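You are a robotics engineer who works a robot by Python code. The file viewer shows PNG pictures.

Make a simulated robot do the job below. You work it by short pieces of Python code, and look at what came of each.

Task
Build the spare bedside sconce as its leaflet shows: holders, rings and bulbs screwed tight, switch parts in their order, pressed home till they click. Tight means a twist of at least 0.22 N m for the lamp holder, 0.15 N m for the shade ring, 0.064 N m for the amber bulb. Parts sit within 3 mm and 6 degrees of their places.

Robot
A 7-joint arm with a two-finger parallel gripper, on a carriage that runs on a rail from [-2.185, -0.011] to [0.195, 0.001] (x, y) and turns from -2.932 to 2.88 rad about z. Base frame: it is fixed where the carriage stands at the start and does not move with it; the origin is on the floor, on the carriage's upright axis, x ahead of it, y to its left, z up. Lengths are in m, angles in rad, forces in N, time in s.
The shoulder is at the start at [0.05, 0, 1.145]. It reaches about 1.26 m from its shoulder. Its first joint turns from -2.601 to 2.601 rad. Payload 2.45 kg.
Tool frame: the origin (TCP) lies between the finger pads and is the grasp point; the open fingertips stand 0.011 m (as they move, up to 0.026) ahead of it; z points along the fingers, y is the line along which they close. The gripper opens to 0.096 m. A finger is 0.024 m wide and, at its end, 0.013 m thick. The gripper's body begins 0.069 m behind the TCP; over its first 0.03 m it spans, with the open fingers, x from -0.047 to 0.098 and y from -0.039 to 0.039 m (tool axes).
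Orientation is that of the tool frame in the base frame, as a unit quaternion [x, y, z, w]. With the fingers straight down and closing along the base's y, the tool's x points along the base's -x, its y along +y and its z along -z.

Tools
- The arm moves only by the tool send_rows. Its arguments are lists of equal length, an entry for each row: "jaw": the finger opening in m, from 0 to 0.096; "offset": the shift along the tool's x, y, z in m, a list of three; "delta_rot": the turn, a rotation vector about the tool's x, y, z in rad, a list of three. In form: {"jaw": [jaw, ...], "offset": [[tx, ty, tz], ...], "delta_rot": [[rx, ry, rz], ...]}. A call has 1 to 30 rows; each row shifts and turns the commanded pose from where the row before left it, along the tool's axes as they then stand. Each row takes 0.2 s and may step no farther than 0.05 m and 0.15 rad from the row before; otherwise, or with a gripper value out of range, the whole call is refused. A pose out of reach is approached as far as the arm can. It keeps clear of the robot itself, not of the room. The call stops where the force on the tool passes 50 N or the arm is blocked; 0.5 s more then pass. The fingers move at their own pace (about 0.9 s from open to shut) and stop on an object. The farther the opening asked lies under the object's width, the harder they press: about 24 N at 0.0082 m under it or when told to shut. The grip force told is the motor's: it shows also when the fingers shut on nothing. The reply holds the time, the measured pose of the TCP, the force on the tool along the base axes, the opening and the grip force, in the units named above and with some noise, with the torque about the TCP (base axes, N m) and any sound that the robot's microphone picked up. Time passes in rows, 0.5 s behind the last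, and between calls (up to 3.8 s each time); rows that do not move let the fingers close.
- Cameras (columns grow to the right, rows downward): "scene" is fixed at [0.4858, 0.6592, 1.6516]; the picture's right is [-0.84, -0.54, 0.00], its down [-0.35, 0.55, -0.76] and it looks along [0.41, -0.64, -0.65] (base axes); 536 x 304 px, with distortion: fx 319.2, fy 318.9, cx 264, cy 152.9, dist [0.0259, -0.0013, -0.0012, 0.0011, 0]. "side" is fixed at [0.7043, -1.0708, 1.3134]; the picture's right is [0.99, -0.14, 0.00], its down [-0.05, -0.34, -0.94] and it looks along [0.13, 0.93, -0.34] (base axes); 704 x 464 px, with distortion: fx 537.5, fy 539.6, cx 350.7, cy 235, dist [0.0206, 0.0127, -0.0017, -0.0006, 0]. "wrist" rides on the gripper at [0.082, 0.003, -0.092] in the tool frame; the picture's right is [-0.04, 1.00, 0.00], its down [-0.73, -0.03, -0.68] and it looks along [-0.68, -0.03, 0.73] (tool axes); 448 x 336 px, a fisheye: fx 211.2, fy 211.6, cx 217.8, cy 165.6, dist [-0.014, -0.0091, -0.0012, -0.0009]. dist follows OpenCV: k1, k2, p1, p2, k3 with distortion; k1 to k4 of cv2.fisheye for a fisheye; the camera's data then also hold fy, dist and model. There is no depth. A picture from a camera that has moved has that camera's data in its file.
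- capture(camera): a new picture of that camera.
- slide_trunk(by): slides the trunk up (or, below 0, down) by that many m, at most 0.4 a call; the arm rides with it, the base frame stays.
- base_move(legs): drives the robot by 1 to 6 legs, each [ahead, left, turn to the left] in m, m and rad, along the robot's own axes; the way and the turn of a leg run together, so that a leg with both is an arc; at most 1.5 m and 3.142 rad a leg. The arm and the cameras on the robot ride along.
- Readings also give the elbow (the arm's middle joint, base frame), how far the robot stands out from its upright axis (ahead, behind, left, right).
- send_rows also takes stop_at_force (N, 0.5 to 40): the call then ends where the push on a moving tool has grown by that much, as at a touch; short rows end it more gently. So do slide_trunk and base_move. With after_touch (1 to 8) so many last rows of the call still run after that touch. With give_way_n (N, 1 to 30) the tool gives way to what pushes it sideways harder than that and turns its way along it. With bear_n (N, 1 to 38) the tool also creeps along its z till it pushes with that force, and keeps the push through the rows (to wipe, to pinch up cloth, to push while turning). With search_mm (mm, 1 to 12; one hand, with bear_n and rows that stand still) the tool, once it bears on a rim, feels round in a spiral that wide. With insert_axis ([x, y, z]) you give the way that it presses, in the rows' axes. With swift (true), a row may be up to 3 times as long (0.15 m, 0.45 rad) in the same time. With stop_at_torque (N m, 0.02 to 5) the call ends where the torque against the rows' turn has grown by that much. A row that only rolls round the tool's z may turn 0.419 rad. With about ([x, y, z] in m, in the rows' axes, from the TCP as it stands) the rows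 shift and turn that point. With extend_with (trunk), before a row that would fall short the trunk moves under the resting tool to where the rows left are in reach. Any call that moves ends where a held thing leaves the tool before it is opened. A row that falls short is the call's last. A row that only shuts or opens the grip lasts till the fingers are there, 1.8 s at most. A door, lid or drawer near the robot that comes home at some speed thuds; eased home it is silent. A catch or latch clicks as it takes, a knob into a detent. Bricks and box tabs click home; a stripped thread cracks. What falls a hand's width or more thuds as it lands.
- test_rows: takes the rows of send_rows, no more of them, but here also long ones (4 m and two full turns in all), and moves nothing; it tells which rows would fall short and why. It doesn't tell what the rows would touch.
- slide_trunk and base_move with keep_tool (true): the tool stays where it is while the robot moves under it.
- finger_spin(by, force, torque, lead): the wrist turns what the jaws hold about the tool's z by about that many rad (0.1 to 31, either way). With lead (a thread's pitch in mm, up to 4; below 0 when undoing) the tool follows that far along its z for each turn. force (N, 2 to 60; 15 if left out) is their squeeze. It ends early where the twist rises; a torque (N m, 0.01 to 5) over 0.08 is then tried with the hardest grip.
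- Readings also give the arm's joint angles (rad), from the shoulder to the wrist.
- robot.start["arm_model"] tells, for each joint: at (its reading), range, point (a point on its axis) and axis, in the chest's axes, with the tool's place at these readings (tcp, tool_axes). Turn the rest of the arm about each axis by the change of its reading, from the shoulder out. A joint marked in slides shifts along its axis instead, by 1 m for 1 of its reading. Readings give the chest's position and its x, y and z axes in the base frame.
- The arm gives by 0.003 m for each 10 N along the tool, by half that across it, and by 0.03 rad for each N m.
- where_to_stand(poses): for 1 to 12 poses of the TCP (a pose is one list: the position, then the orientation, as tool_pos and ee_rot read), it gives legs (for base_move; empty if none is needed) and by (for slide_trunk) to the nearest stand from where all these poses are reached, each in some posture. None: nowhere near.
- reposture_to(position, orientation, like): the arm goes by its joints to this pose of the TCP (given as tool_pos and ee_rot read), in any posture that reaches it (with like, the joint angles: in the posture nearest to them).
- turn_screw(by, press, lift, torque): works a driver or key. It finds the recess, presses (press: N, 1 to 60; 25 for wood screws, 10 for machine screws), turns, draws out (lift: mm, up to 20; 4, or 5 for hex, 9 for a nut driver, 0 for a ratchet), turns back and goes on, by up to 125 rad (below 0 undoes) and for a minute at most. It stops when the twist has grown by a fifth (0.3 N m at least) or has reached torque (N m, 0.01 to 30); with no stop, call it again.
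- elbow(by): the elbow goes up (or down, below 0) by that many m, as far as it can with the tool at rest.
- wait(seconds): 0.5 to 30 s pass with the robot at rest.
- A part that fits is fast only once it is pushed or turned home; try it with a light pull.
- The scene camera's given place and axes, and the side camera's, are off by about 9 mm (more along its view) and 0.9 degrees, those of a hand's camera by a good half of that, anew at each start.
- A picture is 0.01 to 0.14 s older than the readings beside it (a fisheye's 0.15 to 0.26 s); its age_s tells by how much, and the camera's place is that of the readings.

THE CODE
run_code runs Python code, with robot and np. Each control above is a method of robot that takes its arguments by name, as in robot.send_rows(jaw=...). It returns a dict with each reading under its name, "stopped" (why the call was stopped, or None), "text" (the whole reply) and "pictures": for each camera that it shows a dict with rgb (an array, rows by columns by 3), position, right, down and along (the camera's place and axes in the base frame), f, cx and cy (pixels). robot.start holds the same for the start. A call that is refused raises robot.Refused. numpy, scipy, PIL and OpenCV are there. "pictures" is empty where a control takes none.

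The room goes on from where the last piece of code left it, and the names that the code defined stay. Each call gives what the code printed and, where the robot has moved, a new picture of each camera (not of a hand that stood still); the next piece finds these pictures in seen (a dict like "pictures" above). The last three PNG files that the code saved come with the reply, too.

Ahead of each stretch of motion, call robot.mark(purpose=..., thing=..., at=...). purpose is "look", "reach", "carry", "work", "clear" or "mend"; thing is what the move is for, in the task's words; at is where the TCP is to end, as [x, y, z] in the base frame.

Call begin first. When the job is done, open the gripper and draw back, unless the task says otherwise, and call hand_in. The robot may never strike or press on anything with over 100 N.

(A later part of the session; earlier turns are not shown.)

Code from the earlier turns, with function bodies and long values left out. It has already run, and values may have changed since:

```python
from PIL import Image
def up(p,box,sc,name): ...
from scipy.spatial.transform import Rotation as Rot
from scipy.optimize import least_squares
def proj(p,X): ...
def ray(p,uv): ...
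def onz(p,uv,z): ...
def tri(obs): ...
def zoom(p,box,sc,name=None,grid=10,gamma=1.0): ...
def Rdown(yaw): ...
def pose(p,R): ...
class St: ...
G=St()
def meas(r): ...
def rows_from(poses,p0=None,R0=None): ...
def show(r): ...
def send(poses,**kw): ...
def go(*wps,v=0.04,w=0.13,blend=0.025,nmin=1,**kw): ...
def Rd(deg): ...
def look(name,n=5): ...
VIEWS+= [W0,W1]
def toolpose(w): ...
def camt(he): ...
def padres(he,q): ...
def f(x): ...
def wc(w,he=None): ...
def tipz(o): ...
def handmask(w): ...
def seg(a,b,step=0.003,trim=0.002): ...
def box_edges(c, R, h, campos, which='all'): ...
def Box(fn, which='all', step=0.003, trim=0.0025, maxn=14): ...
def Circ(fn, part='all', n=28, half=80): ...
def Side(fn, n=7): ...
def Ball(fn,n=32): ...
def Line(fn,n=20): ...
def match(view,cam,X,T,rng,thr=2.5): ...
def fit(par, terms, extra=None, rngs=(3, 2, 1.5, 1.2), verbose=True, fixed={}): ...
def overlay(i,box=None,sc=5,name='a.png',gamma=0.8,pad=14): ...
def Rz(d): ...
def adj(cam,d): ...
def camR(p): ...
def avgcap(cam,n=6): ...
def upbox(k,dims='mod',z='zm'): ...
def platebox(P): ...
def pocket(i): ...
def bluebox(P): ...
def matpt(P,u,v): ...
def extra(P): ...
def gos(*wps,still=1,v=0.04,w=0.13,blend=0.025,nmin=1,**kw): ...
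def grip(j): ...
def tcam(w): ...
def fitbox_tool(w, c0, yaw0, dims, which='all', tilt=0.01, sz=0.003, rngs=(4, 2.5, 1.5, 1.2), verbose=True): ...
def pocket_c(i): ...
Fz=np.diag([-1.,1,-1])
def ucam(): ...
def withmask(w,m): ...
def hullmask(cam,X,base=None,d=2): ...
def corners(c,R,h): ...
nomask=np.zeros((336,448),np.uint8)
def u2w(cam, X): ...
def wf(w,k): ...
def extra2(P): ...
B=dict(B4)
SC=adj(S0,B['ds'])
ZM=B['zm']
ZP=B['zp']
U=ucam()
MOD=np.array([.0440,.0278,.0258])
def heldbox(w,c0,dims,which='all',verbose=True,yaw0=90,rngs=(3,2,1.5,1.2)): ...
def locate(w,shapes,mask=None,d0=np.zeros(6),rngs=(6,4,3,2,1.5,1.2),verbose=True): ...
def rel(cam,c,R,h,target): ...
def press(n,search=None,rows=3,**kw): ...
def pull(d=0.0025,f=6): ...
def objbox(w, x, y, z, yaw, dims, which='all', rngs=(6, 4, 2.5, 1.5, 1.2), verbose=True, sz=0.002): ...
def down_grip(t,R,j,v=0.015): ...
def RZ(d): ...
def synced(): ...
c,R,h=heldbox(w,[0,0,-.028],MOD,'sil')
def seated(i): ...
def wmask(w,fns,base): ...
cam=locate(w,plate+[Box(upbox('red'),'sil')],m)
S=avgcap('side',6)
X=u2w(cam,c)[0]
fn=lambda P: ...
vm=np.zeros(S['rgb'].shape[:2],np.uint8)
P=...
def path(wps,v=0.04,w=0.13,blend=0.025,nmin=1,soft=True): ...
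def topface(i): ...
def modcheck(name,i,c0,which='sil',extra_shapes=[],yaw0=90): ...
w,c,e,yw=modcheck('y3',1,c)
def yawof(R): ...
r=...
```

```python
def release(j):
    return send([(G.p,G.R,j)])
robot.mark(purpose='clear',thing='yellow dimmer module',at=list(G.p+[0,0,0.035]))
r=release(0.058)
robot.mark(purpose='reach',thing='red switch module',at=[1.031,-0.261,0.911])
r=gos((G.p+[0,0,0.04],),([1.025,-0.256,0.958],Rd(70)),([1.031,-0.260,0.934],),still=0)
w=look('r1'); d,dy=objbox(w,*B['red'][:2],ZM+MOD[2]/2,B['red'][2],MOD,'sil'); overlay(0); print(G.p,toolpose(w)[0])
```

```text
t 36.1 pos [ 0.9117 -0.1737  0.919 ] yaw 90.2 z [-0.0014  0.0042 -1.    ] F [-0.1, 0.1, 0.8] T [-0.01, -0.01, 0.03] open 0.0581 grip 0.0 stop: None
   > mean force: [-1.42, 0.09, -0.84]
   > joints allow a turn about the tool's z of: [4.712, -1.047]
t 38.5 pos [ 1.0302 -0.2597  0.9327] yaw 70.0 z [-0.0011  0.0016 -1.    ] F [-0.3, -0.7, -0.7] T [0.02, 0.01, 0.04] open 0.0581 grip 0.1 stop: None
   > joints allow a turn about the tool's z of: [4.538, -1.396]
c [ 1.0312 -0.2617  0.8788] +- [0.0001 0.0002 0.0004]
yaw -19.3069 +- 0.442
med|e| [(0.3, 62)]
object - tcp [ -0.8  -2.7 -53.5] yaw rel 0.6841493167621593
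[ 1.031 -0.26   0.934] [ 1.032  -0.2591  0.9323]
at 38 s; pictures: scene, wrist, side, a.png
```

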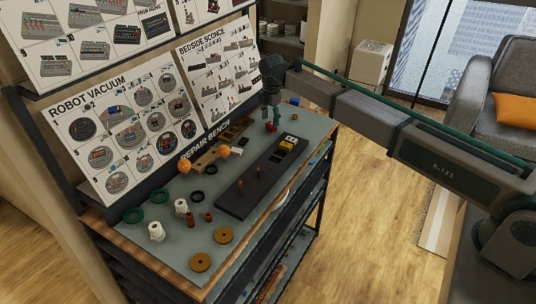

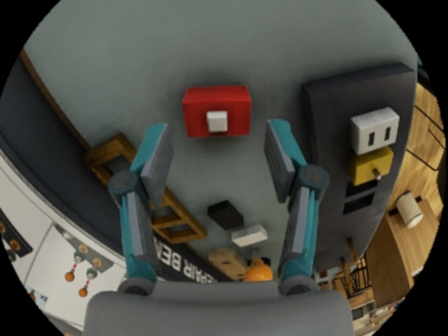

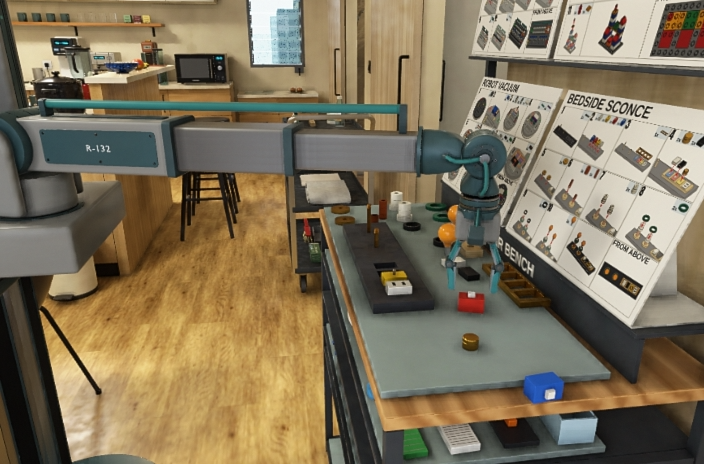

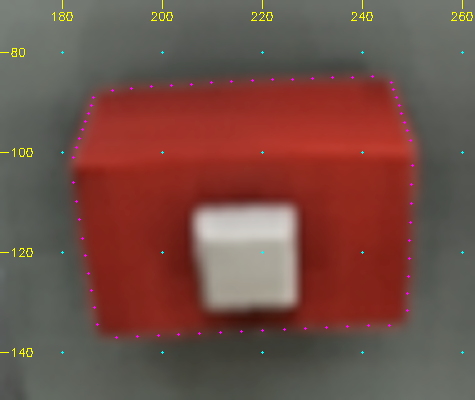

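```python
dr=w
r=down_grip(G.p+[d[0],d[1]+0.0005,-0.0226],RZ(dy+90)*G.R,0.034)
assert 0.041<r['opening']<0.047
t=pocket_c(2)+[0,-0.0015,0.040+0.005]
robot.mark(purpose='carry',thing='red switch module',at=list(pocket_c(2)+[0,0,0.03]))
r=gos((G.p+[0,0,0.055],),(t+[0,0,0.035],Rd(90)),(t,),v=0.04,blend=0.02,still=1)
w,c,e,yw=modcheck('r2',2,[0,0,-.027])
```

```text
t 40.3 pos [ 1.0306 -0.2617  0.9105] yaw 70.5 z [ 0.0005  0.0028 -1.    ] F [-0.7, -0.3, 0.1] T [0.02, 0.01, -0.01] open 0.0438 grip 21.6 stop: None
   > joints allow a turn about the tool's z of: [4.538, -1.396]
t 43.2 pos [ 0.9101 -0.1299  0.9332] yaw 89.8 z [-0.0014  0.0042 -1.    ] F [-0.6, -0.3, -0.6] T [0.01, 0.0, 0.01] open 0.0438 grip 21.9 stop: None
   > joints allow a turn about the tool's z of: [4.712, -1.222]
d [ 0.0002  0.0013  0.0004  0.0015 -0.0014 -0.001 ] +- [0.0005 0.0001 0.0003 0.0012 0.0042 0.0009]
med|e| [(0.26, 122)]
bottom-target mm [-0.8 -1.8  4.7] yaw -0.23 up [-0.0017  0.0005  1.    ] tcp [ 0.9097 -0.1287  0.9335]
held [-0.0016  0.0003 -0.0269] cmd [ 0.9103 -0.1299  0.934 ]
at 43 s; pictures: scene, wrist, side, a.png
```

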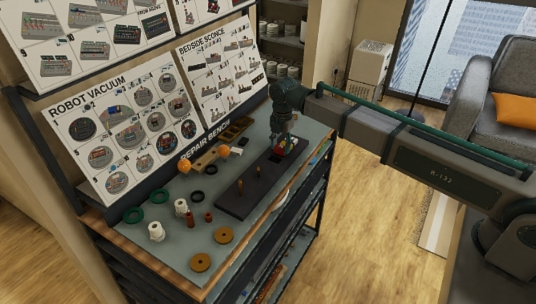

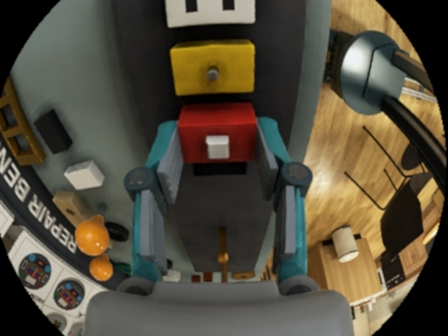

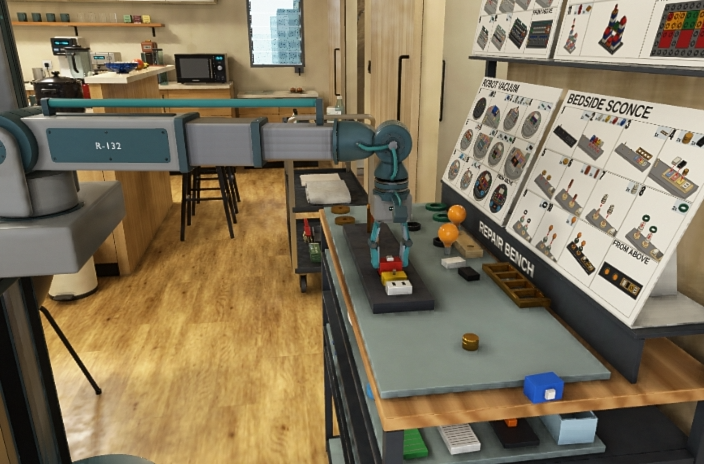

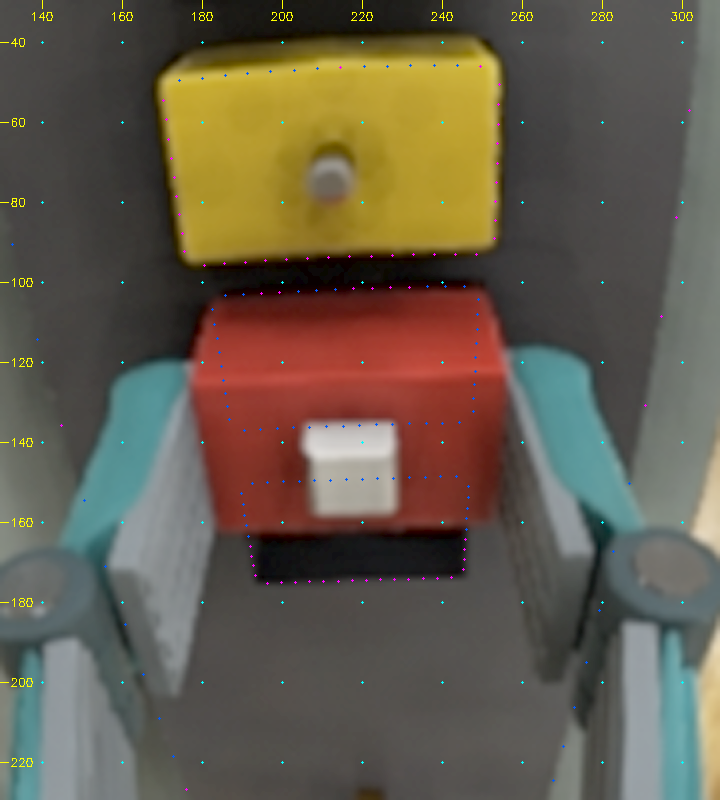

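```python
robot.mark(purpose='work',thing='red switch module',at=[0.911,-0.128,0.918])
r=send([(G.p+[0.0006,0.0017,-0.002],G.R,G.jaw)])
r=press(20,3)
if 'snap' in r['text'] or 'click' in r['text']: r=pull(0.003)
w=look('r3')
```

```text
t 44.0 pos [ 0.9108 -0.1278  0.9321] yaw 89.8 z [ 0.      0.0028 -1.    ] F [-0.5, 0.3, 0.0] T [0.02, 0.0, 0.04] open 0.0438 grip 21.6 stop: None
   > joints allow a turn about the tool's z of: [4.712, -1.222]
t 49.0 pos [ 0.9109 -0.1306  0.9193] yaw 89.8 z [-0.0014  0.0042 -1.    ] F [-1.6, 0.2, 3.3] T [0.0, 0.01, -0.02] open 0.0438 grip 21.9 stop: stopped in row 3: it sank and bears again, or is held from two sides; the commanded pose is now the measured one
   > mean force: [-0.29, -1.85, 6.66]
   > joints allow a turn about the tool's z of: [4.712, -1.222]
   > the tool went since the first touch: [0.0, -0.0002, -0.0058]
   > heard: snap
   > stopped in row 3: it sank and bears again, or is held from two sides; the commanded pose is now the measured one
t 50.0 pos [ 0.911  -0.1306  0.9194] yaw 90.0 z [-0.0042  0.0042 -1.    ] F [-3.4, 1.0, -4.7] T [0.05, 0.04, -0.01] open 0.0438 grip 21.3 stop: None
   > mean force: [-3.44, 0.66, -3.7]
   > joints allow a turn about the tool's z of: [4.712, -1.222]
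at 50 s; pictures: scene, wrist, side
```

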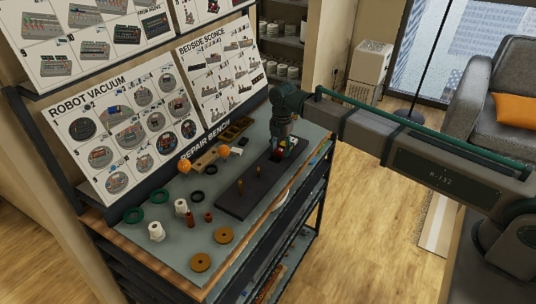

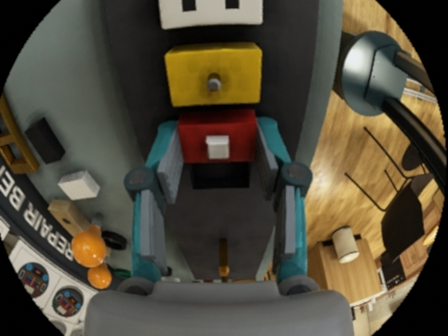

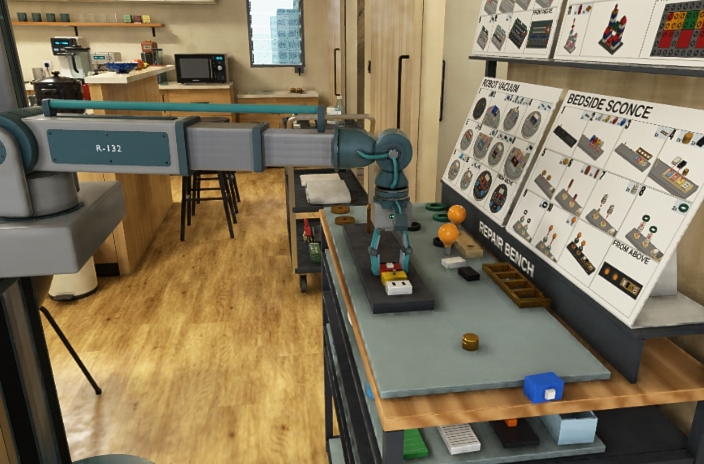

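```python
w=VIEWS[-1]
c,R,h=heldbox(w,c,MOD,'nobottom',verbose=False); m=hullmask(U,corners(c,R,h),handmask(w),d=1)
cam=locate(w,[Box(platebox,step=0.006,trim=0.004,maxn=24),Box(pocket(3),'rect',step=0.003),topface(0),topface(1)],m); rel(cam,c,R,h,pocket_c(2))
th=38; 
Rpick=Rot.from_euler('x',th,degrees=True)*Rd(90)
bc=np.array([*B['blue'][:2],B['zb']+MOD[1]/2]); uu=np.array([0,-1.,0]); ss=np.array([0,0,1.])
Tp=bc+0.010*uu-0.004*ss; ppick=Tp-0.025*Rpick.apply([0,0,1]); print(ppick,Rpick.as_matrix())
Rins=Rot.from_euler('x',90-th,degrees=True)*Rd(-90)
mc=pocket_c(3)+[0,0,0.001]; pins=mc+[0,0.004,0.010]-0.025*Rins.apply([0,0,1]); print(pins,Rins.as_matrix())
Rmid=Rot.from_euler('x',45,degrees=True)*Rd(90)*Rot.from_rotvec([0,0,np.pi/2])
seq=[(G.p+[0,0,.04],G.R,.06),(ppick+[0,0,.06],Rpick,.06),(ppick,Rpick,.06),(ppick+[0,0,.06],Rpick,.06),(np.array([.97,-.33,1.0]),Rmid,.06),(pins+[0,0,.06],Rins,.06),(pins,Rins,.06)]
print(robot.test_rows(**rows_from(seq))['text'])
```

```text
d [ 0.0002  0.003  -0.0013  0.0006 -0.0002  0.0003] +- [0.0004 0.0002 0.0002 0.0018 0.0038 0.0011]
med|e| [(0.21, 95)]
bottom-target mm [ -0.4   0.  -11.7] yaw -0.42 up [ 0.0025 -0.0126  0.9999] tcp [ 0.9105 -0.1268  0.9169]
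[ 1.0486 -0.5249  0.8864] [[-0.     -1.     -0.    ]
 [-0.788  -0.      0.6157]
 [-0.6157  0.     -0.788 ]]
[ 0.9104 -0.1036  0.9154] [[-0.      1.      0.    ]
 [ 0.6157  0.      0.788 ]
 [ 0.788   0.     -0.6157]]
every row is in reach
at 50 s; pictures: scene, wrist, side
```

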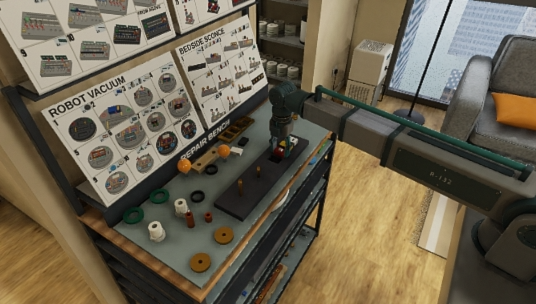

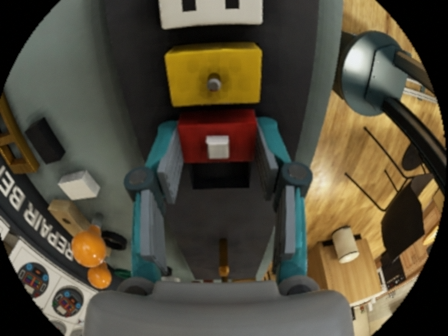

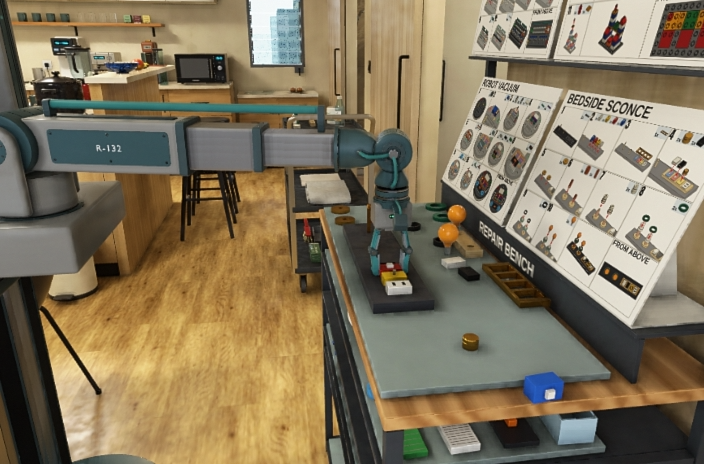

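```python
robot.mark(purpose='clear',thing='red switch module',at=list(G.p+[0,0,0.035]))
r=release(0.060)
robot.mark(purpose='reach',thing='blue switch module',at=list(ppick))
r=gos((G.p+[0,0,0.045],),(ppick+[-0.004,0.01,0.075],Rpick),(ppick+[0,0,0.036],),still=0)
w=look('b1'); d,dy=objbox(w,*bc,B['blue'][2],MOD[[0,2,1]],'sil'); overlay(0); print(G.p,toolpose(w)[0],r['joint angles'])
```

```text
t 50.9 pos [ 0.9111 -0.1307  0.9195] yaw 90.0 z [-0.0042  0.0042 -1.    ] F [-0.1, 0.4, 0.9] T [-0.03, 0.02, -0.04] open 0.0602 grip 0.0 stop: None
   > mean force: [-0.34, -0.16, -0.2]
   > joints allow a turn about the tool's z of: [4.712, -1.222]
t 54.7 pos [ 1.0495 -0.524   0.9222] yaw 90.1 z [-0.0005  0.6153 -0.7883] F [0.6, -0.3, -0.2] T [-0.01, 0.0, 0.02] open 0.0602 grip 0.1 stop: None
   > joints allow a turn about the tool's z of: [5.061, -0.698]
c [ 1.0468 -0.4964  0.8701] +- [0.0001 0.0004 0.0002]
yaw 7.2986 +- 0.5762
med|e| [(0.13, 53)]
object - tcp [ -2.   26.2 -52.6] yaw rel 7.335139882704675
[ 1.0486 -0.5249  0.9224] [ 1.0488 -0.5226  0.9227] [0.679, 1.522, 0.291, 0.291, 0.534, -1.925, -2.169]
at 55 s; pictures: scene, wrist, side, a.png
```

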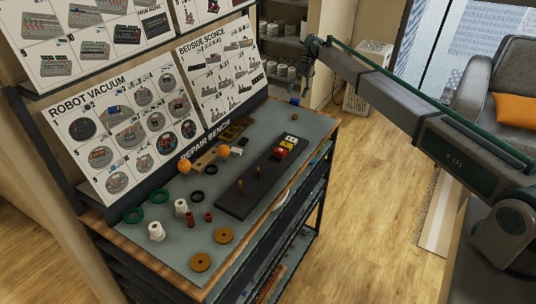

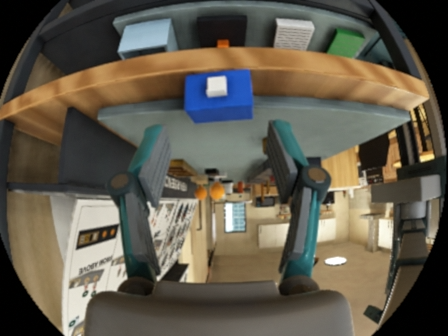

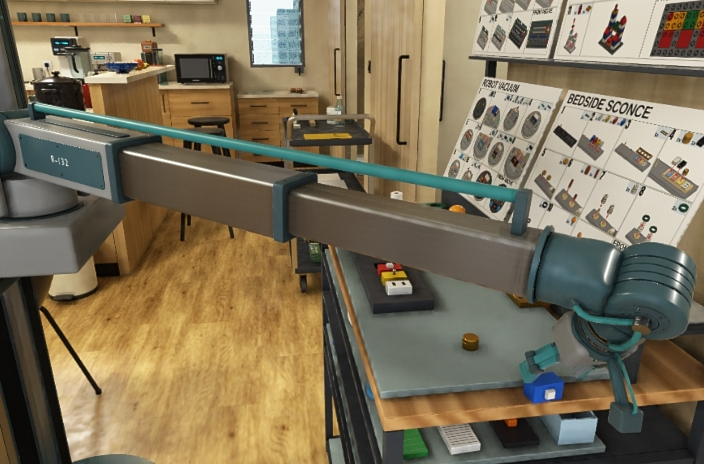

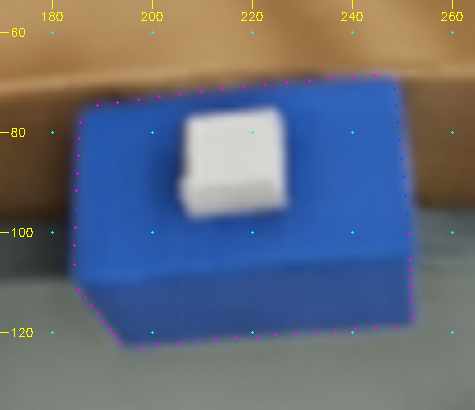

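```python
r=down_grip(G.p+[-0.002,0.0002,-0.0362],G.R,0.034)
w=look('b2')
# module pose in the upright tool frame
Ru=Fz@Rpick.as_matrix().T
Rm0=Ru@np.array([[1,0,0],[0,0,-1],[0,1,0.]])   # columns: long axis, short axis(+z), up(-y)
c0=Ru@(bc-ppick)
def heldgen(w,c0,R0,dims,which='sil',rngs=(4,2.5,1.5,1.2),verbose=True,extra=None):
    U=ucam(); fn=lambda P:(P['c'],Rot.from_rotvec(P['t']).as_matrix()@R0,np.array(dims)/2)
    sh=[Box(fn,which)]
    if extra: sh+=extra(fn)
    P=fit(dict(c=(c0,.003),t=([0,0,0],[.01,.04,.01])),[(withmask(w,nomask),lambda P:U,sh)],rngs=rngs,verbose=verbose); return fn(P)
post=lambda fn:[Box(lambda P:(fn(P)[0]+fn(P)[1][:,2]*(MOD[2]/2+.0035),fn(P)[1],np.array([.006,.006,.0035])),'rect')]
c,R,h=heldgen(w,c0,Rm0,MOD,'all'); overlay(0); print(c0,c)
```

```text
t 56.7 pos [ 1.0482 -0.5237  0.8855] yaw 90.1 z [-0.0005  0.6153 -0.7883] F [0.3, 0.1, 1.0] T [0.01, -0.04, 0.03] open 0.0455 grip 24.6 stop: None
   > joints allow a turn about the tool's z of: [5.061, -0.698]
c [ 0.0088  0.0002 -0.0252] +- [0.0004 0.0002 0.0004]
t [-0.0118  0.1385  0.009 ] +- [0.0074 0.006  0.0079]
med|e| [(0.32, 60)]
[ 0.0103 -0.     -0.028 ] [ 0.0088  0.0002 -0.0252]
at 57 s; pictures: scene, wrist, side, a.png
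```

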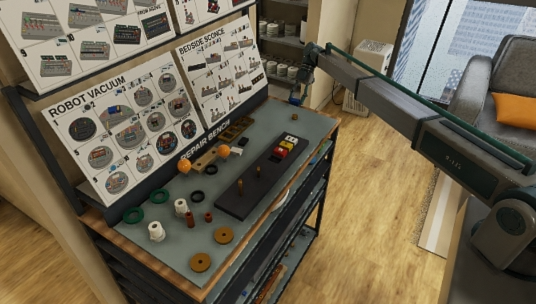

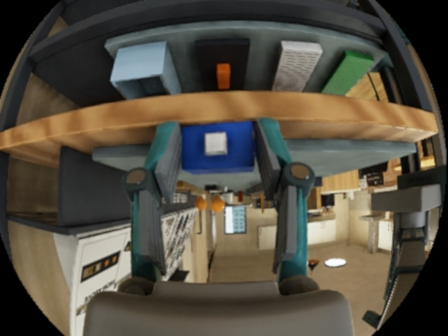

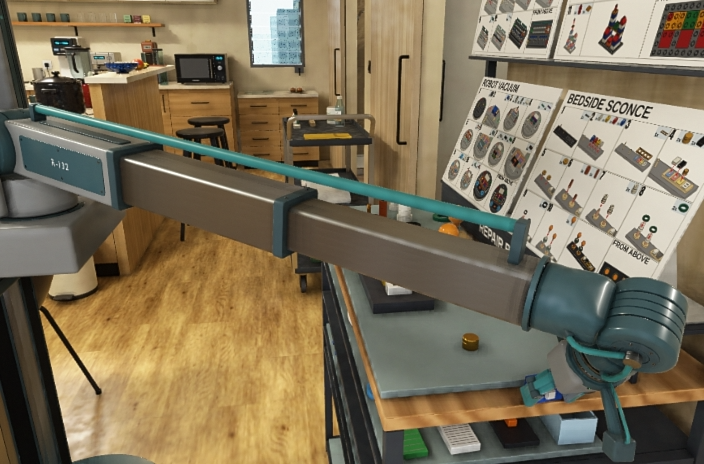

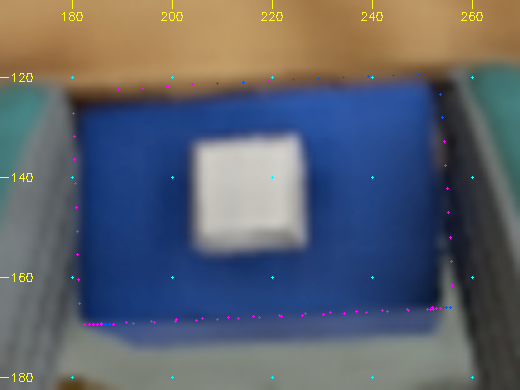

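```python
wps=[(G.p+[-0.005,0,0.06],Rpick),([0.98,-0.33,0.985],Rmid),(pins+[0,-0.01,0.065],Rins),(pins+[0,0,0.03],)]
ps=path(wps,v=0.04,w=0.14)
print(len(ps),robot.test_rows(**rows_from(ps[:30]))['text'])
mx=max(np.linalg.norm(x) for x in rows_from(ps)['delta_rot']); print(mx)
```

```text
30 every row is in reach
0.13643099950686535
at 57 s; pictures: scene, wrist, side
```

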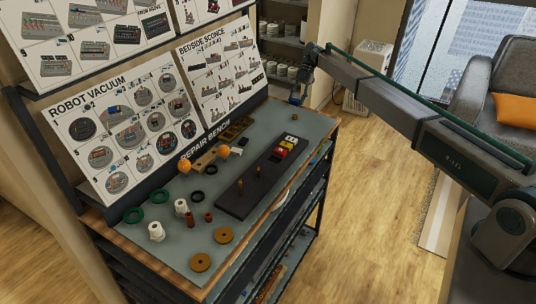

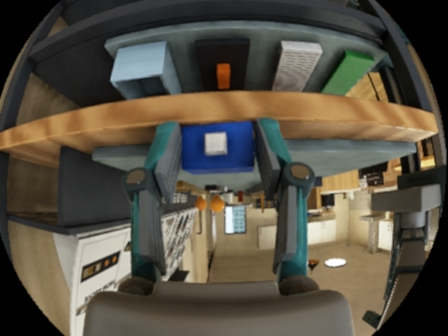

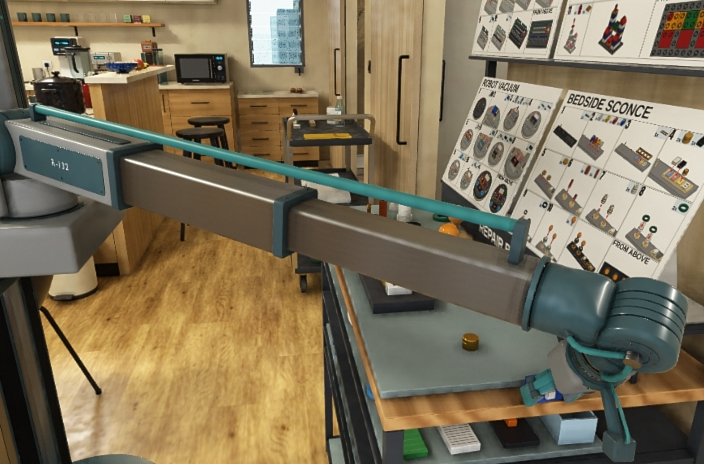

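```python
robot.mark(purpose='carry',thing='blue switch module',at=list(pins))
r=send(ps)
w=look('b3'); S=avgcap('side',5); C=avgcap('scene',6)
zoom(w,(130,80,310,230),5,'a.png',grid=10,gamma=0.7); zoom(C,(245,115,315,175),10,'b.png',grid=10,gamma=0.7); print(r['joint angles'])
```

```text
t 63.1 pos [ 0.9118 -0.1028  0.944 ] yaw -89.9 z [ 0.0013  0.79   -0.6131] F [0.3, -0.1, -0.4] T [0.0, 0.01, 0.0] open 0.0455 grip 24.1 stop: None
   > joints allow a turn about the tool's z of: [1.745, -4.189]
[0.386, 1.477, 0.134, 0.134, 0.853, -1.813, 1.248]
at 63 s; pictures: scene, wrist, side, a.png, b.png
```

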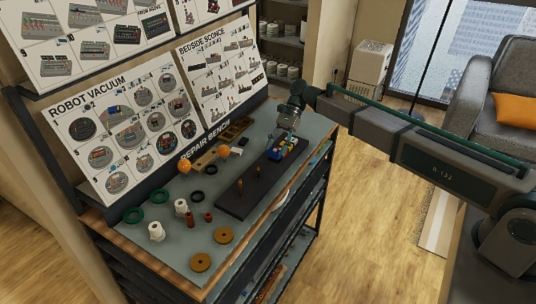

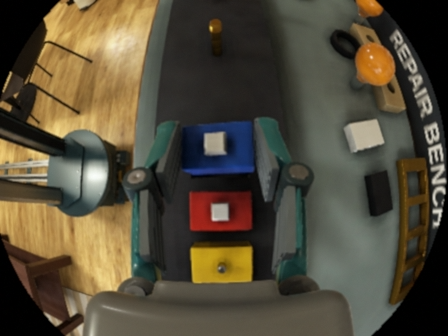

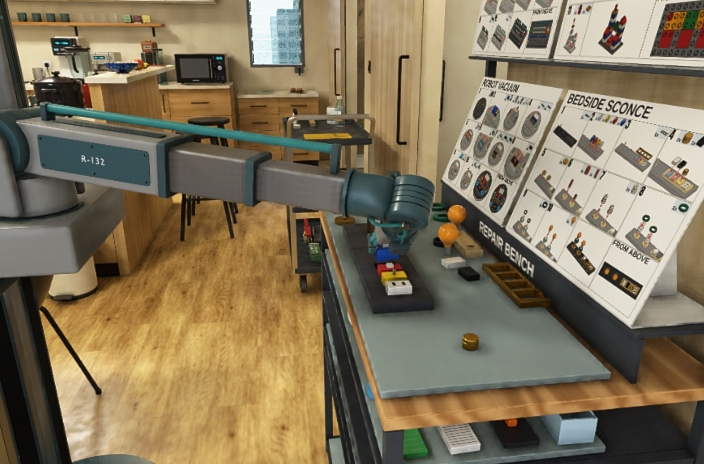

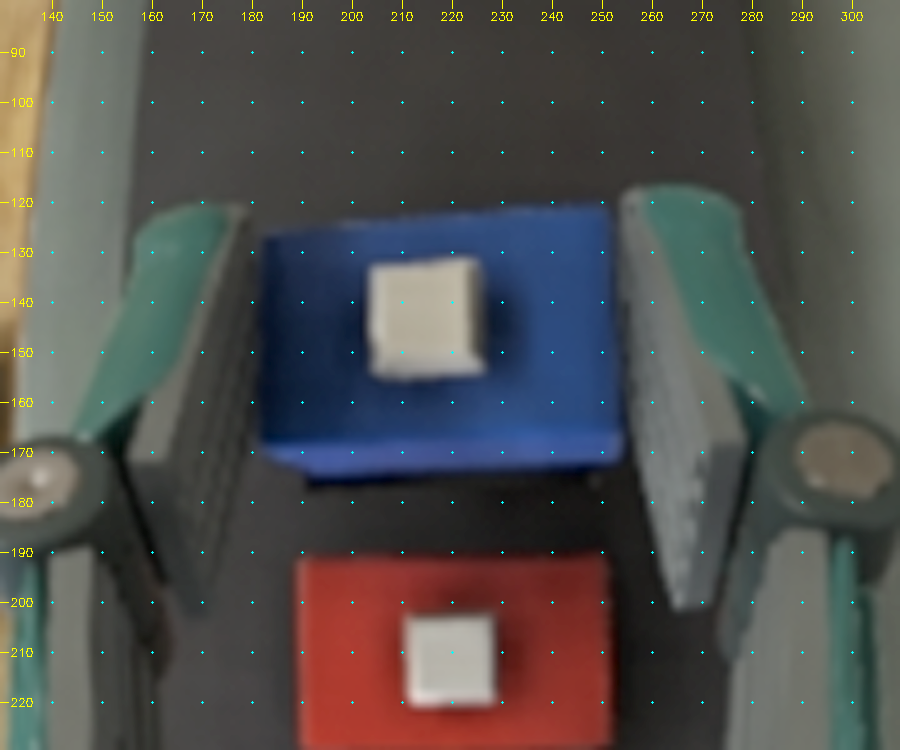

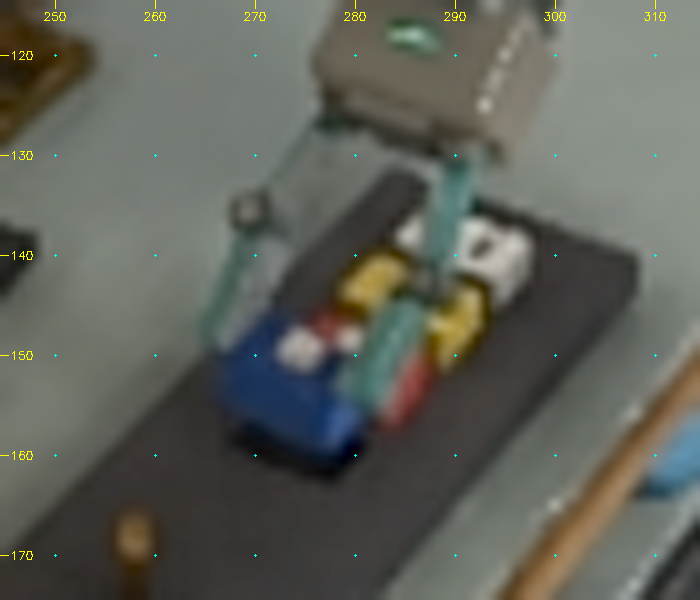

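```python
hm=hullmask(U,corners(c,R,h*1.15),handmask(w),d=2)
cam=locate(w,[Box(platebox,step=0.006,trim=0.004,maxn=24),topface(1),topface(2)],hm)
a=overlay(0,(130,60,310,290),3,None,gamma=0.6)
loc=np.array([[-1,1,1],[1,1,1],[1,-1,1],[-1,-1,1],[-1,-1,-1],[1,-1,-1]])*MOD/2
uv=np.array([(182,127),(251.5,120),(254,165.5),(181.5,168.5),(191,175),(253.5,172.5)])
s=least_squares(lambda x:(proj(cam,x[:3]+Rot.from_rotvec(x[3:]).apply(loc))-uv).ravel(),np.r_[mc+[0,0,.03],0,0,0]); print(s.x,np.round(s.fun,1))
fn=lambda P:(P['c'],Rot.from_rotvec(P['t']).as_matrix(),MOD/2)
sm=np.zeros(S['rgb'].shape[:2],np.uint8); sm[:250]=1
P=fit(dict(c=(s.x[:3],.002),t=(s.x[3:],.03)),[(withmask(w,nomask),lambda P:cam,[Box(fn)]),(withmask(S,sm),lambda P:SC,[Box(fn,'sil')])],rngs=(2,1.5,1.2))
b=overlay(0,(160,105,280,190),5,None); cc=overlay(1,(365,230,415,280),10,None)
Image.fromarray(a).save('a.png');Image.fromarray(b).save('b.png');Image.fromarray(cc).save('c.png')
cb,Rb,hb=fn(P); tcp=u2w(cam,np.zeros(3))[0]; print('tcp',tcp,'cmd',G.p,'bottom-pocket',cb-Rb[:,2]*hb[2]-pocket_c(3),np.degrees(P['t']))
```

```text
d [ 0.0002  0.0019 -0.0012  0.0033  0.0002  0.0004] +- [0.001  0.0008 0.0004 0.0056 0.0068 0.0021]
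med|e| [(0.18, 87)]
[ 0.9108 -0.0881  0.9172 -0.0353 -0.1042  0.0046] [-0.1 -0.9 -0.3  0.8  0.4 -0.3 -0.5  0.4  0.8  0.2 -0.3 -0.2]
c [ 0.9108 -0.0881  0.9181] +- [0.0001 0.0001 0.0003]
t [-0.0171 -0.1481 -0.0021] +- [0.0061 0.0107 0.0053]
med|e| [(0.26, 71), (0.19, 25)]
tcp [ 0.9102 -0.101   0.943 ] cmd [ 0.9104 -0.1036  0.9454] bottom-pocket [ 0.0023 -0.0004  0.0163] [-0.9769 -8.4835 -0.1218]
at 63 s; pictures: a.png, b.png, c.png
```

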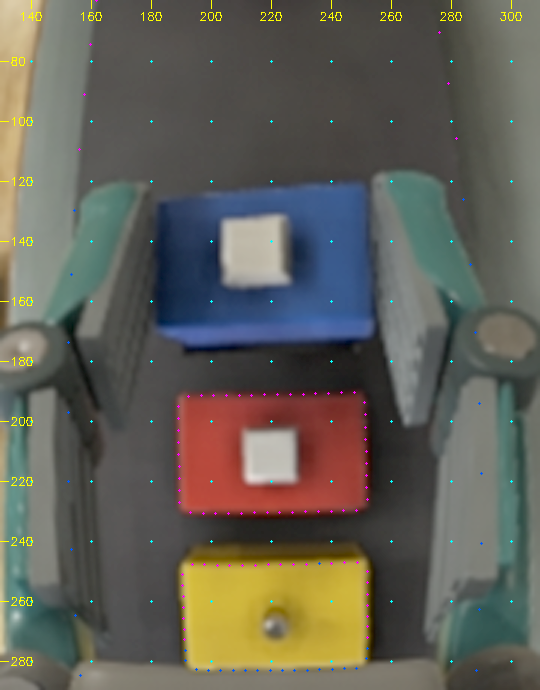

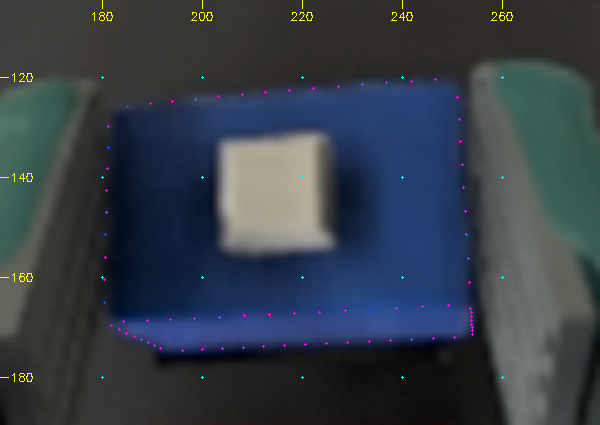

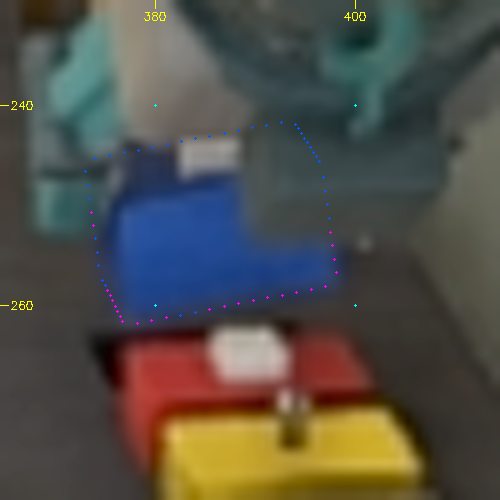

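```python
dR=Rot.from_rotvec(np.radians([0.8,7.6,0]))
newc=pocket_c(3)+[0,0,MOD[2]/2+0.004]
t=G.p+(newc+dR.apply(tcp-cb)-tcp)
r=gos((t,dR*G.R),v=0.008,w=0.05,still=1)
w=look('b4'); S=avgcap('side',5); hm=hullmask(U,corners(c,R,h*1.15),handmask(w),d=2)
cam=locate(w,[Box(platebox,step=0.006,trim=0.004,maxn=24),topface(1),topface(2)],hm)
s=least_squares(lambda x:(proj(cam,x[:3]+Rot.from_rotvec(x[3:]).apply(loc))-uv).ravel(),np.r_[mc+[0,0,.03],0,0,0]); print(s.x)
sm=np.zeros(S['rgb'].shape[:2],np.uint8); sm[:256]=1; sm[263:]=1
P=fit(dict(c=(s.x[:3],.002),t=([0,0,0],.02)),[(withmask(w,nomask),lambda P:cam,[Box(fn)])],rngs=(2,1.5,1.2))
b=overlay(0,(140,90,300,240),4,'a.png',gamma=0.6); zoom(S,(365,235,420,290),10,'b.png',gamma=0.7)
cb,Rb,hb=fn(P); tcp=u2w(cam,np.zeros(3))[0]; print('tcp',tcp,'cmd',G.p,'bottom-pocket',cb-Rb[:,2]*hb[2]-pocket_c(3),np.degrees(P['t']))
```

```text
t 65.1 pos [ 0.914  -0.1038  0.9306] yaw -89.8 z [-0.0811  0.796  -0.5998] F [0.3, 0.0, -0.5] T [0.01, 0.01, 0.01] open 0.0455 grip 23.7 stop: None
   > joints allow a turn about the tool's z of: [1.571, -4.363]
d [-0.0006  0.0018 -0.0001  0.0013 -0.0045 -0.0002] +- [0.0009 0.0007 0.0004 0.0044 0.0067 0.0024]
med|e| [(0.27, 81)]
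[ 0.911  -0.0879  0.9048 -0.0263  0.0197  0.0043]
c [ 0.9112 -0.0875  0.9042] +- [0.0001 0.0001 0.0004]
t [-0.0221 -0.0164  0.0032] +- [0.0064 0.0102 0.0056]
med|e| [(0.22, 68)]
tcp [ 0.9135 -0.1011  0.9304] cmd [ 0.9134 -0.1038  0.9329] bottom-pocket [0.0009 0.0001 0.0022] [-1.266  -0.9375  0.1837]
at 65 s; pictures: scene, wrist, side, a.png, b.png
```

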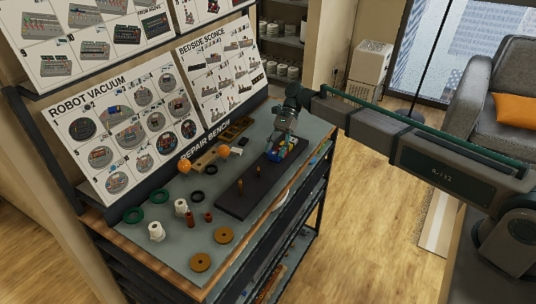

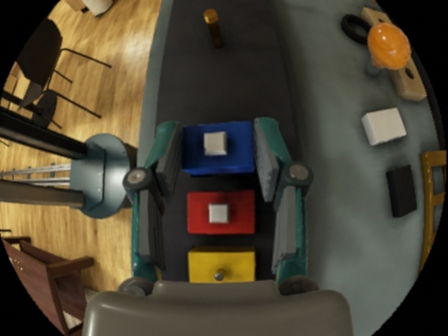

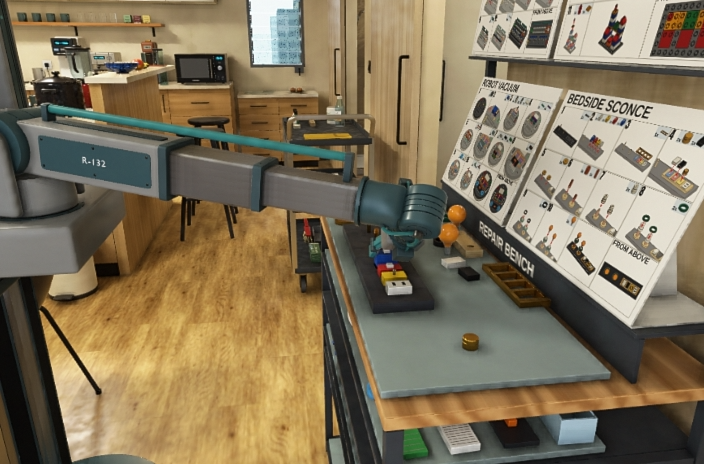

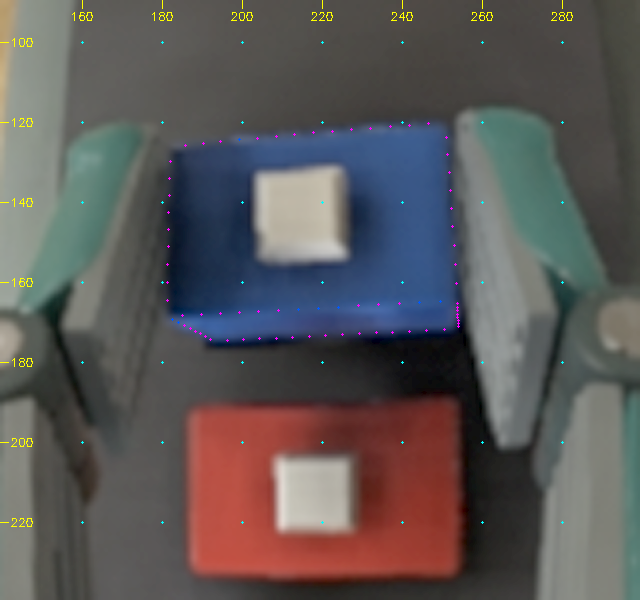

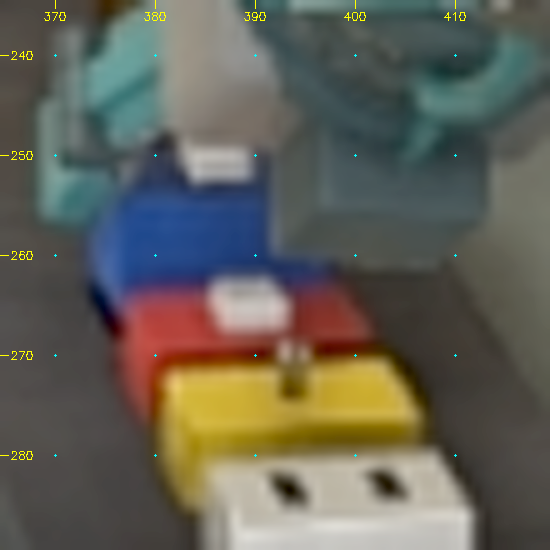

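```python
robot.mark(purpose='work',thing='blue switch module',at=list(G.p+[0,0,-0.014]))
z0=G.last['tool_pos'][2]
r=press(15,3,insert_axis=[float(v) for v in G.R.inv().apply([0,0,-1])])
print('sank',z0-r['tool_pos'][2])
def pullz(d=0.003,f=6):
    z=np.array([0,0,1.]); p=G.p.copy()
    return send([(p+z*d/2,G.R,G.jaw),(p+z*d,G.R,G.jaw),(p+z*d,G.R,G.jaw),(p+z*d,G.R,G.jaw)],stop_at_force=f)
if 'snap' in r['text'] or 'click' in r['text']: r=pullz(0.003)
w=look('b5'); zoom(w,(140,90,300,240),4,'a.png',gamma=0.6)
```

```text
t 76.9 pos [ 0.9143 -0.1041  0.9203] yaw -89.5 z [-0.0756  0.8106 -0.5807] F [-2.9, 0.7, 1.9] T [0.09, -0.05, -0.02] open 0.045 grip 24.4 stop: stopped in row 3: it sank and bears again, or is held from two sides; the commanded pose is now the measured one
   > mean force: [-1.04, -0.75, 7.07]
   > joints allow a turn about the tool's z of: [1.571, -4.189]
   > the tool went since the first touch: [-0.0002, -0.0006, -0.002]
   > stopped in row 3: it sank and bears again, or is held from two sides; the commanded pose is now the measured one
sank 0.010299999999999976
at 77 s; pictures: scene, wrist, side, a.png
```

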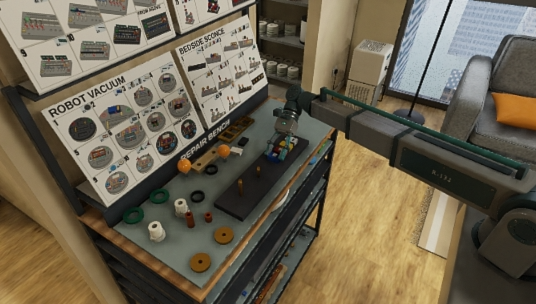

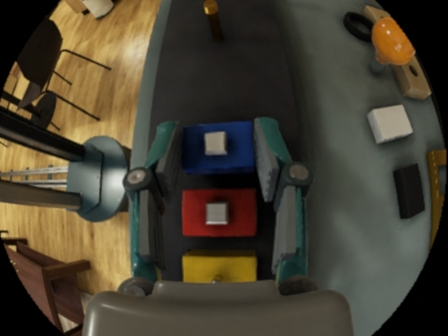

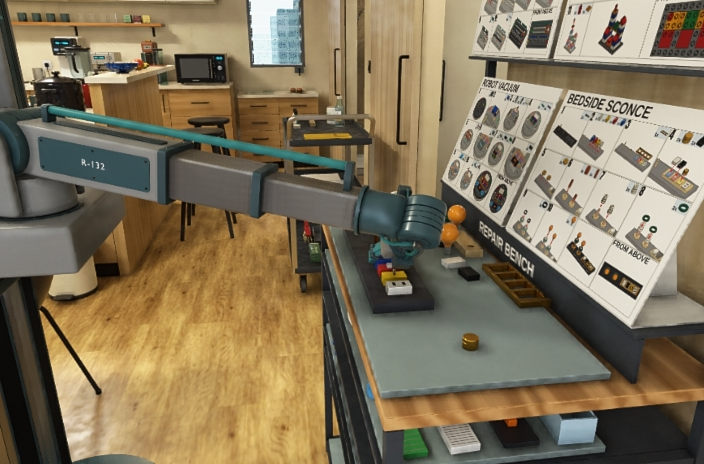

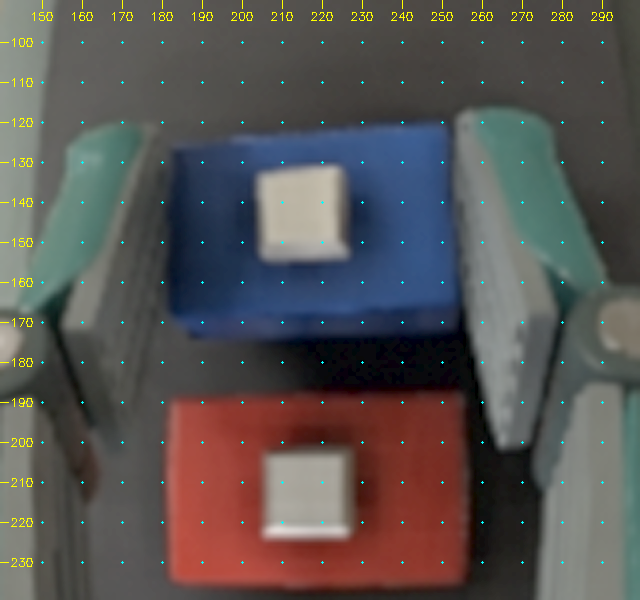

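```python
robot.mark(purpose='reach',thing='blue switch module',at=[0.9108,-0.090,0.923])
r=release(0.062)
Rh=Rot.from_euler('x',26,degrees=True)*Rd(-90.2)
r=gos(([0.9122,-0.098,0.929],Rh),([0.9108,-0.0905,0.9235],Rd(-90.2)),v=0.01,w=0.12,blend=0.006,still=1)
w=look('b6')
cam=locate(w,[Box(platebox,step=0.006,trim=0.004,maxn=24),topface(1),topface(2),topface(0)],hullmask(wc(w),corners(pocket_c(3)+[0,0,.009],np.eye(3),np.array([.024,.016,.012])),handmask(w)))
fn=lambda P:(P['c'],Rot.from_rotvec(P['t']).as_matrix(),MOD/2)
P=fit(dict(c=(pocket_c(3)+[0,0,0.005],[.0005,.0005,.003]),t=([0,0,0],.02)),[(withmask(w,nomask),lambda P:cam,[Box(fn,'top')])])
overlay(0,(140,80,300,240),4,'a.png',gamma=0.6); print('tcp',u2w(cam,np.zeros(3))[0],'top',P['c'][2]+MOD[2]/2)
```

```text
t 78.1 pos [ 0.9143 -0.1041  0.9205] yaw -89.4 z [-0.0768  0.8105 -0.5807] F [1.3, 1.0, 0.1] T [0.01, 0.01, 0.0] open 0.0617 grip 0.1 stop: None
   > mean force: [-0.32, -0.2, -0.16]
   > joints allow a turn about the tool's z of: [1.571, -4.189]
t 81.5 pos [ 0.9099 -0.0917  0.9215] yaw -90.2 z [-0.0028  0.     -1.    ] F [0.4, -0.5, -0.8] T [0.0, 0.0, 0.01] open 0.0617 grip 0.2 stop: None
   > joints allow a turn about the tool's z of: [1.571, -4.363]
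d [ 0.      0.0031 -0.0023 -0.0013 -0.0001  0.0006] +- [0.0004 0.0003 0.0003 0.0015 0.0032 0.0012]
med|e| [(0.25, 165)]
c [ 0.9106 -0.089   0.8954] +- [0.0001 0.0003 0.0003]
t [0.0018 0.0084 0.0166] +- [0.0082 0.0126 0.0095]
med|e| [(0.24, 46)]
tcp [ 0.9097 -0.0888  0.9205] top 0.9082615634139622
at 82 s; pictures: scene, wrist, side, a.png
```

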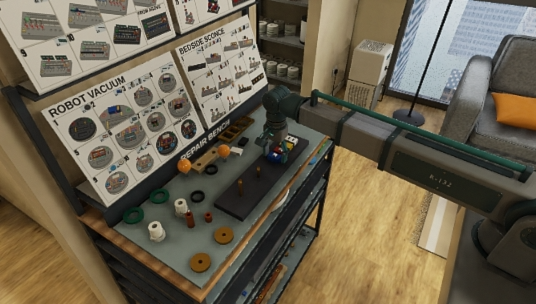

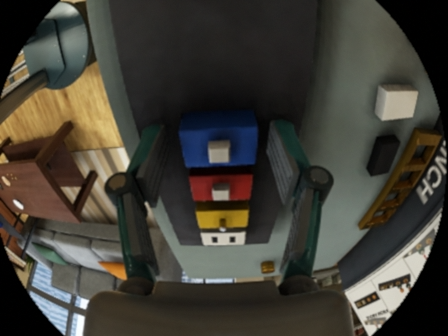

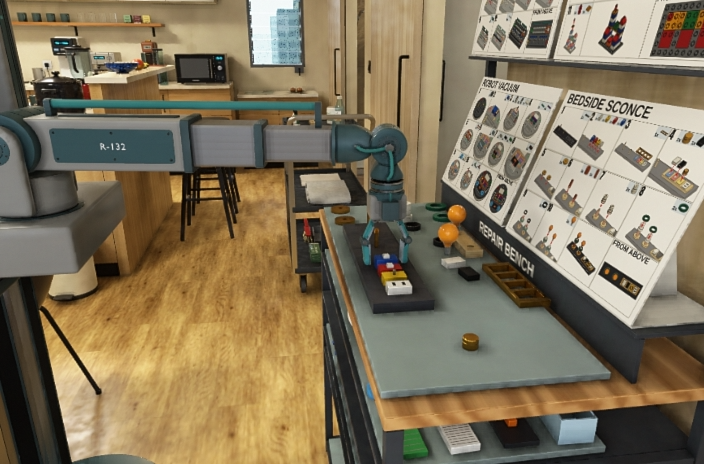

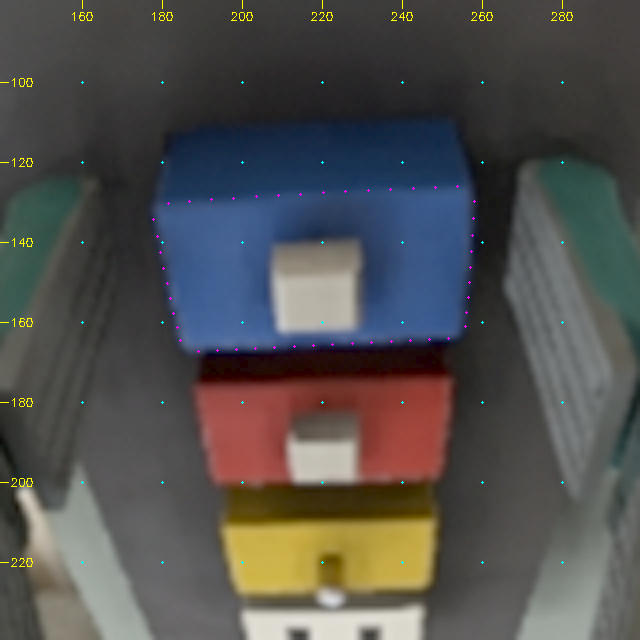

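```python
robot.mark(purpose='work',thing='blue switch module',at=[0.9108,-0.090,0.918])
p=G.p+[0.0008,0,0.0008]
r=send([(p,G.R,0.034)]); z0=r['tool_pos'][2]
r=press(18,2); print('sank',z0-r['tool_pos'][2])
if 'snap' in r['text'] or 'click' in r['text']: r=pullz(0.003)
w=look('b7'); zoom(w,(140,90,300,240),4,'a.png',gamma=0.6)
```

```text
t 82.3 pos [ 0.911  -0.0907  0.9221] yaw -90.2 z [-0.0014 -0.0014 -1.    ] F [-0.2, 0.0, 0.6] T [0.0, -0.04, 0.0] open 0.0444 grip 21.3 stop: None
   > joints allow a turn about the tool's z of: [1.571, -4.363]
t 90.5 pos [ 0.9105 -0.0905  0.9182] yaw -90.2 z [ 0.0099 -0.0099 -0.9999] F [-1.2, 0.4, 2.6] T [-0.02, 0.04, 0.03] open 0.044 grip 21.3 stop: stopped in row 3: it sank and bears again, or is held from two sides; the commanded pose is now the measured one
   > mean force: [-0.54, -0.69, 7.79]
   > joints allow a turn about the tool's z of: [1.571, -4.363]
   > the tool went since the first touch: [-0.0004, 0.0004, -0.0041]
   > heard: snap
   > stopped in row 3: it sank and bears again, or is held from two sides; the commanded pose is now the measured one
sank 0.0039000000000000146
t 91.5 pos [ 0.9107 -0.0906  0.9183] yaw -90.2 z [ 0.0085 -0.0085 -0.9999] F [-2.3, 0.0, -0.2] T [0.0, 0.04, -0.01] open 0.044 grip 21.3 stop: None
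   > mean force: [-3.26, 0.86, 0.11]
   > joints allow a turn about the tool's z of: [1.571, -4.363]
at 92 s; pictures: scene, wrist, side, a.png
```

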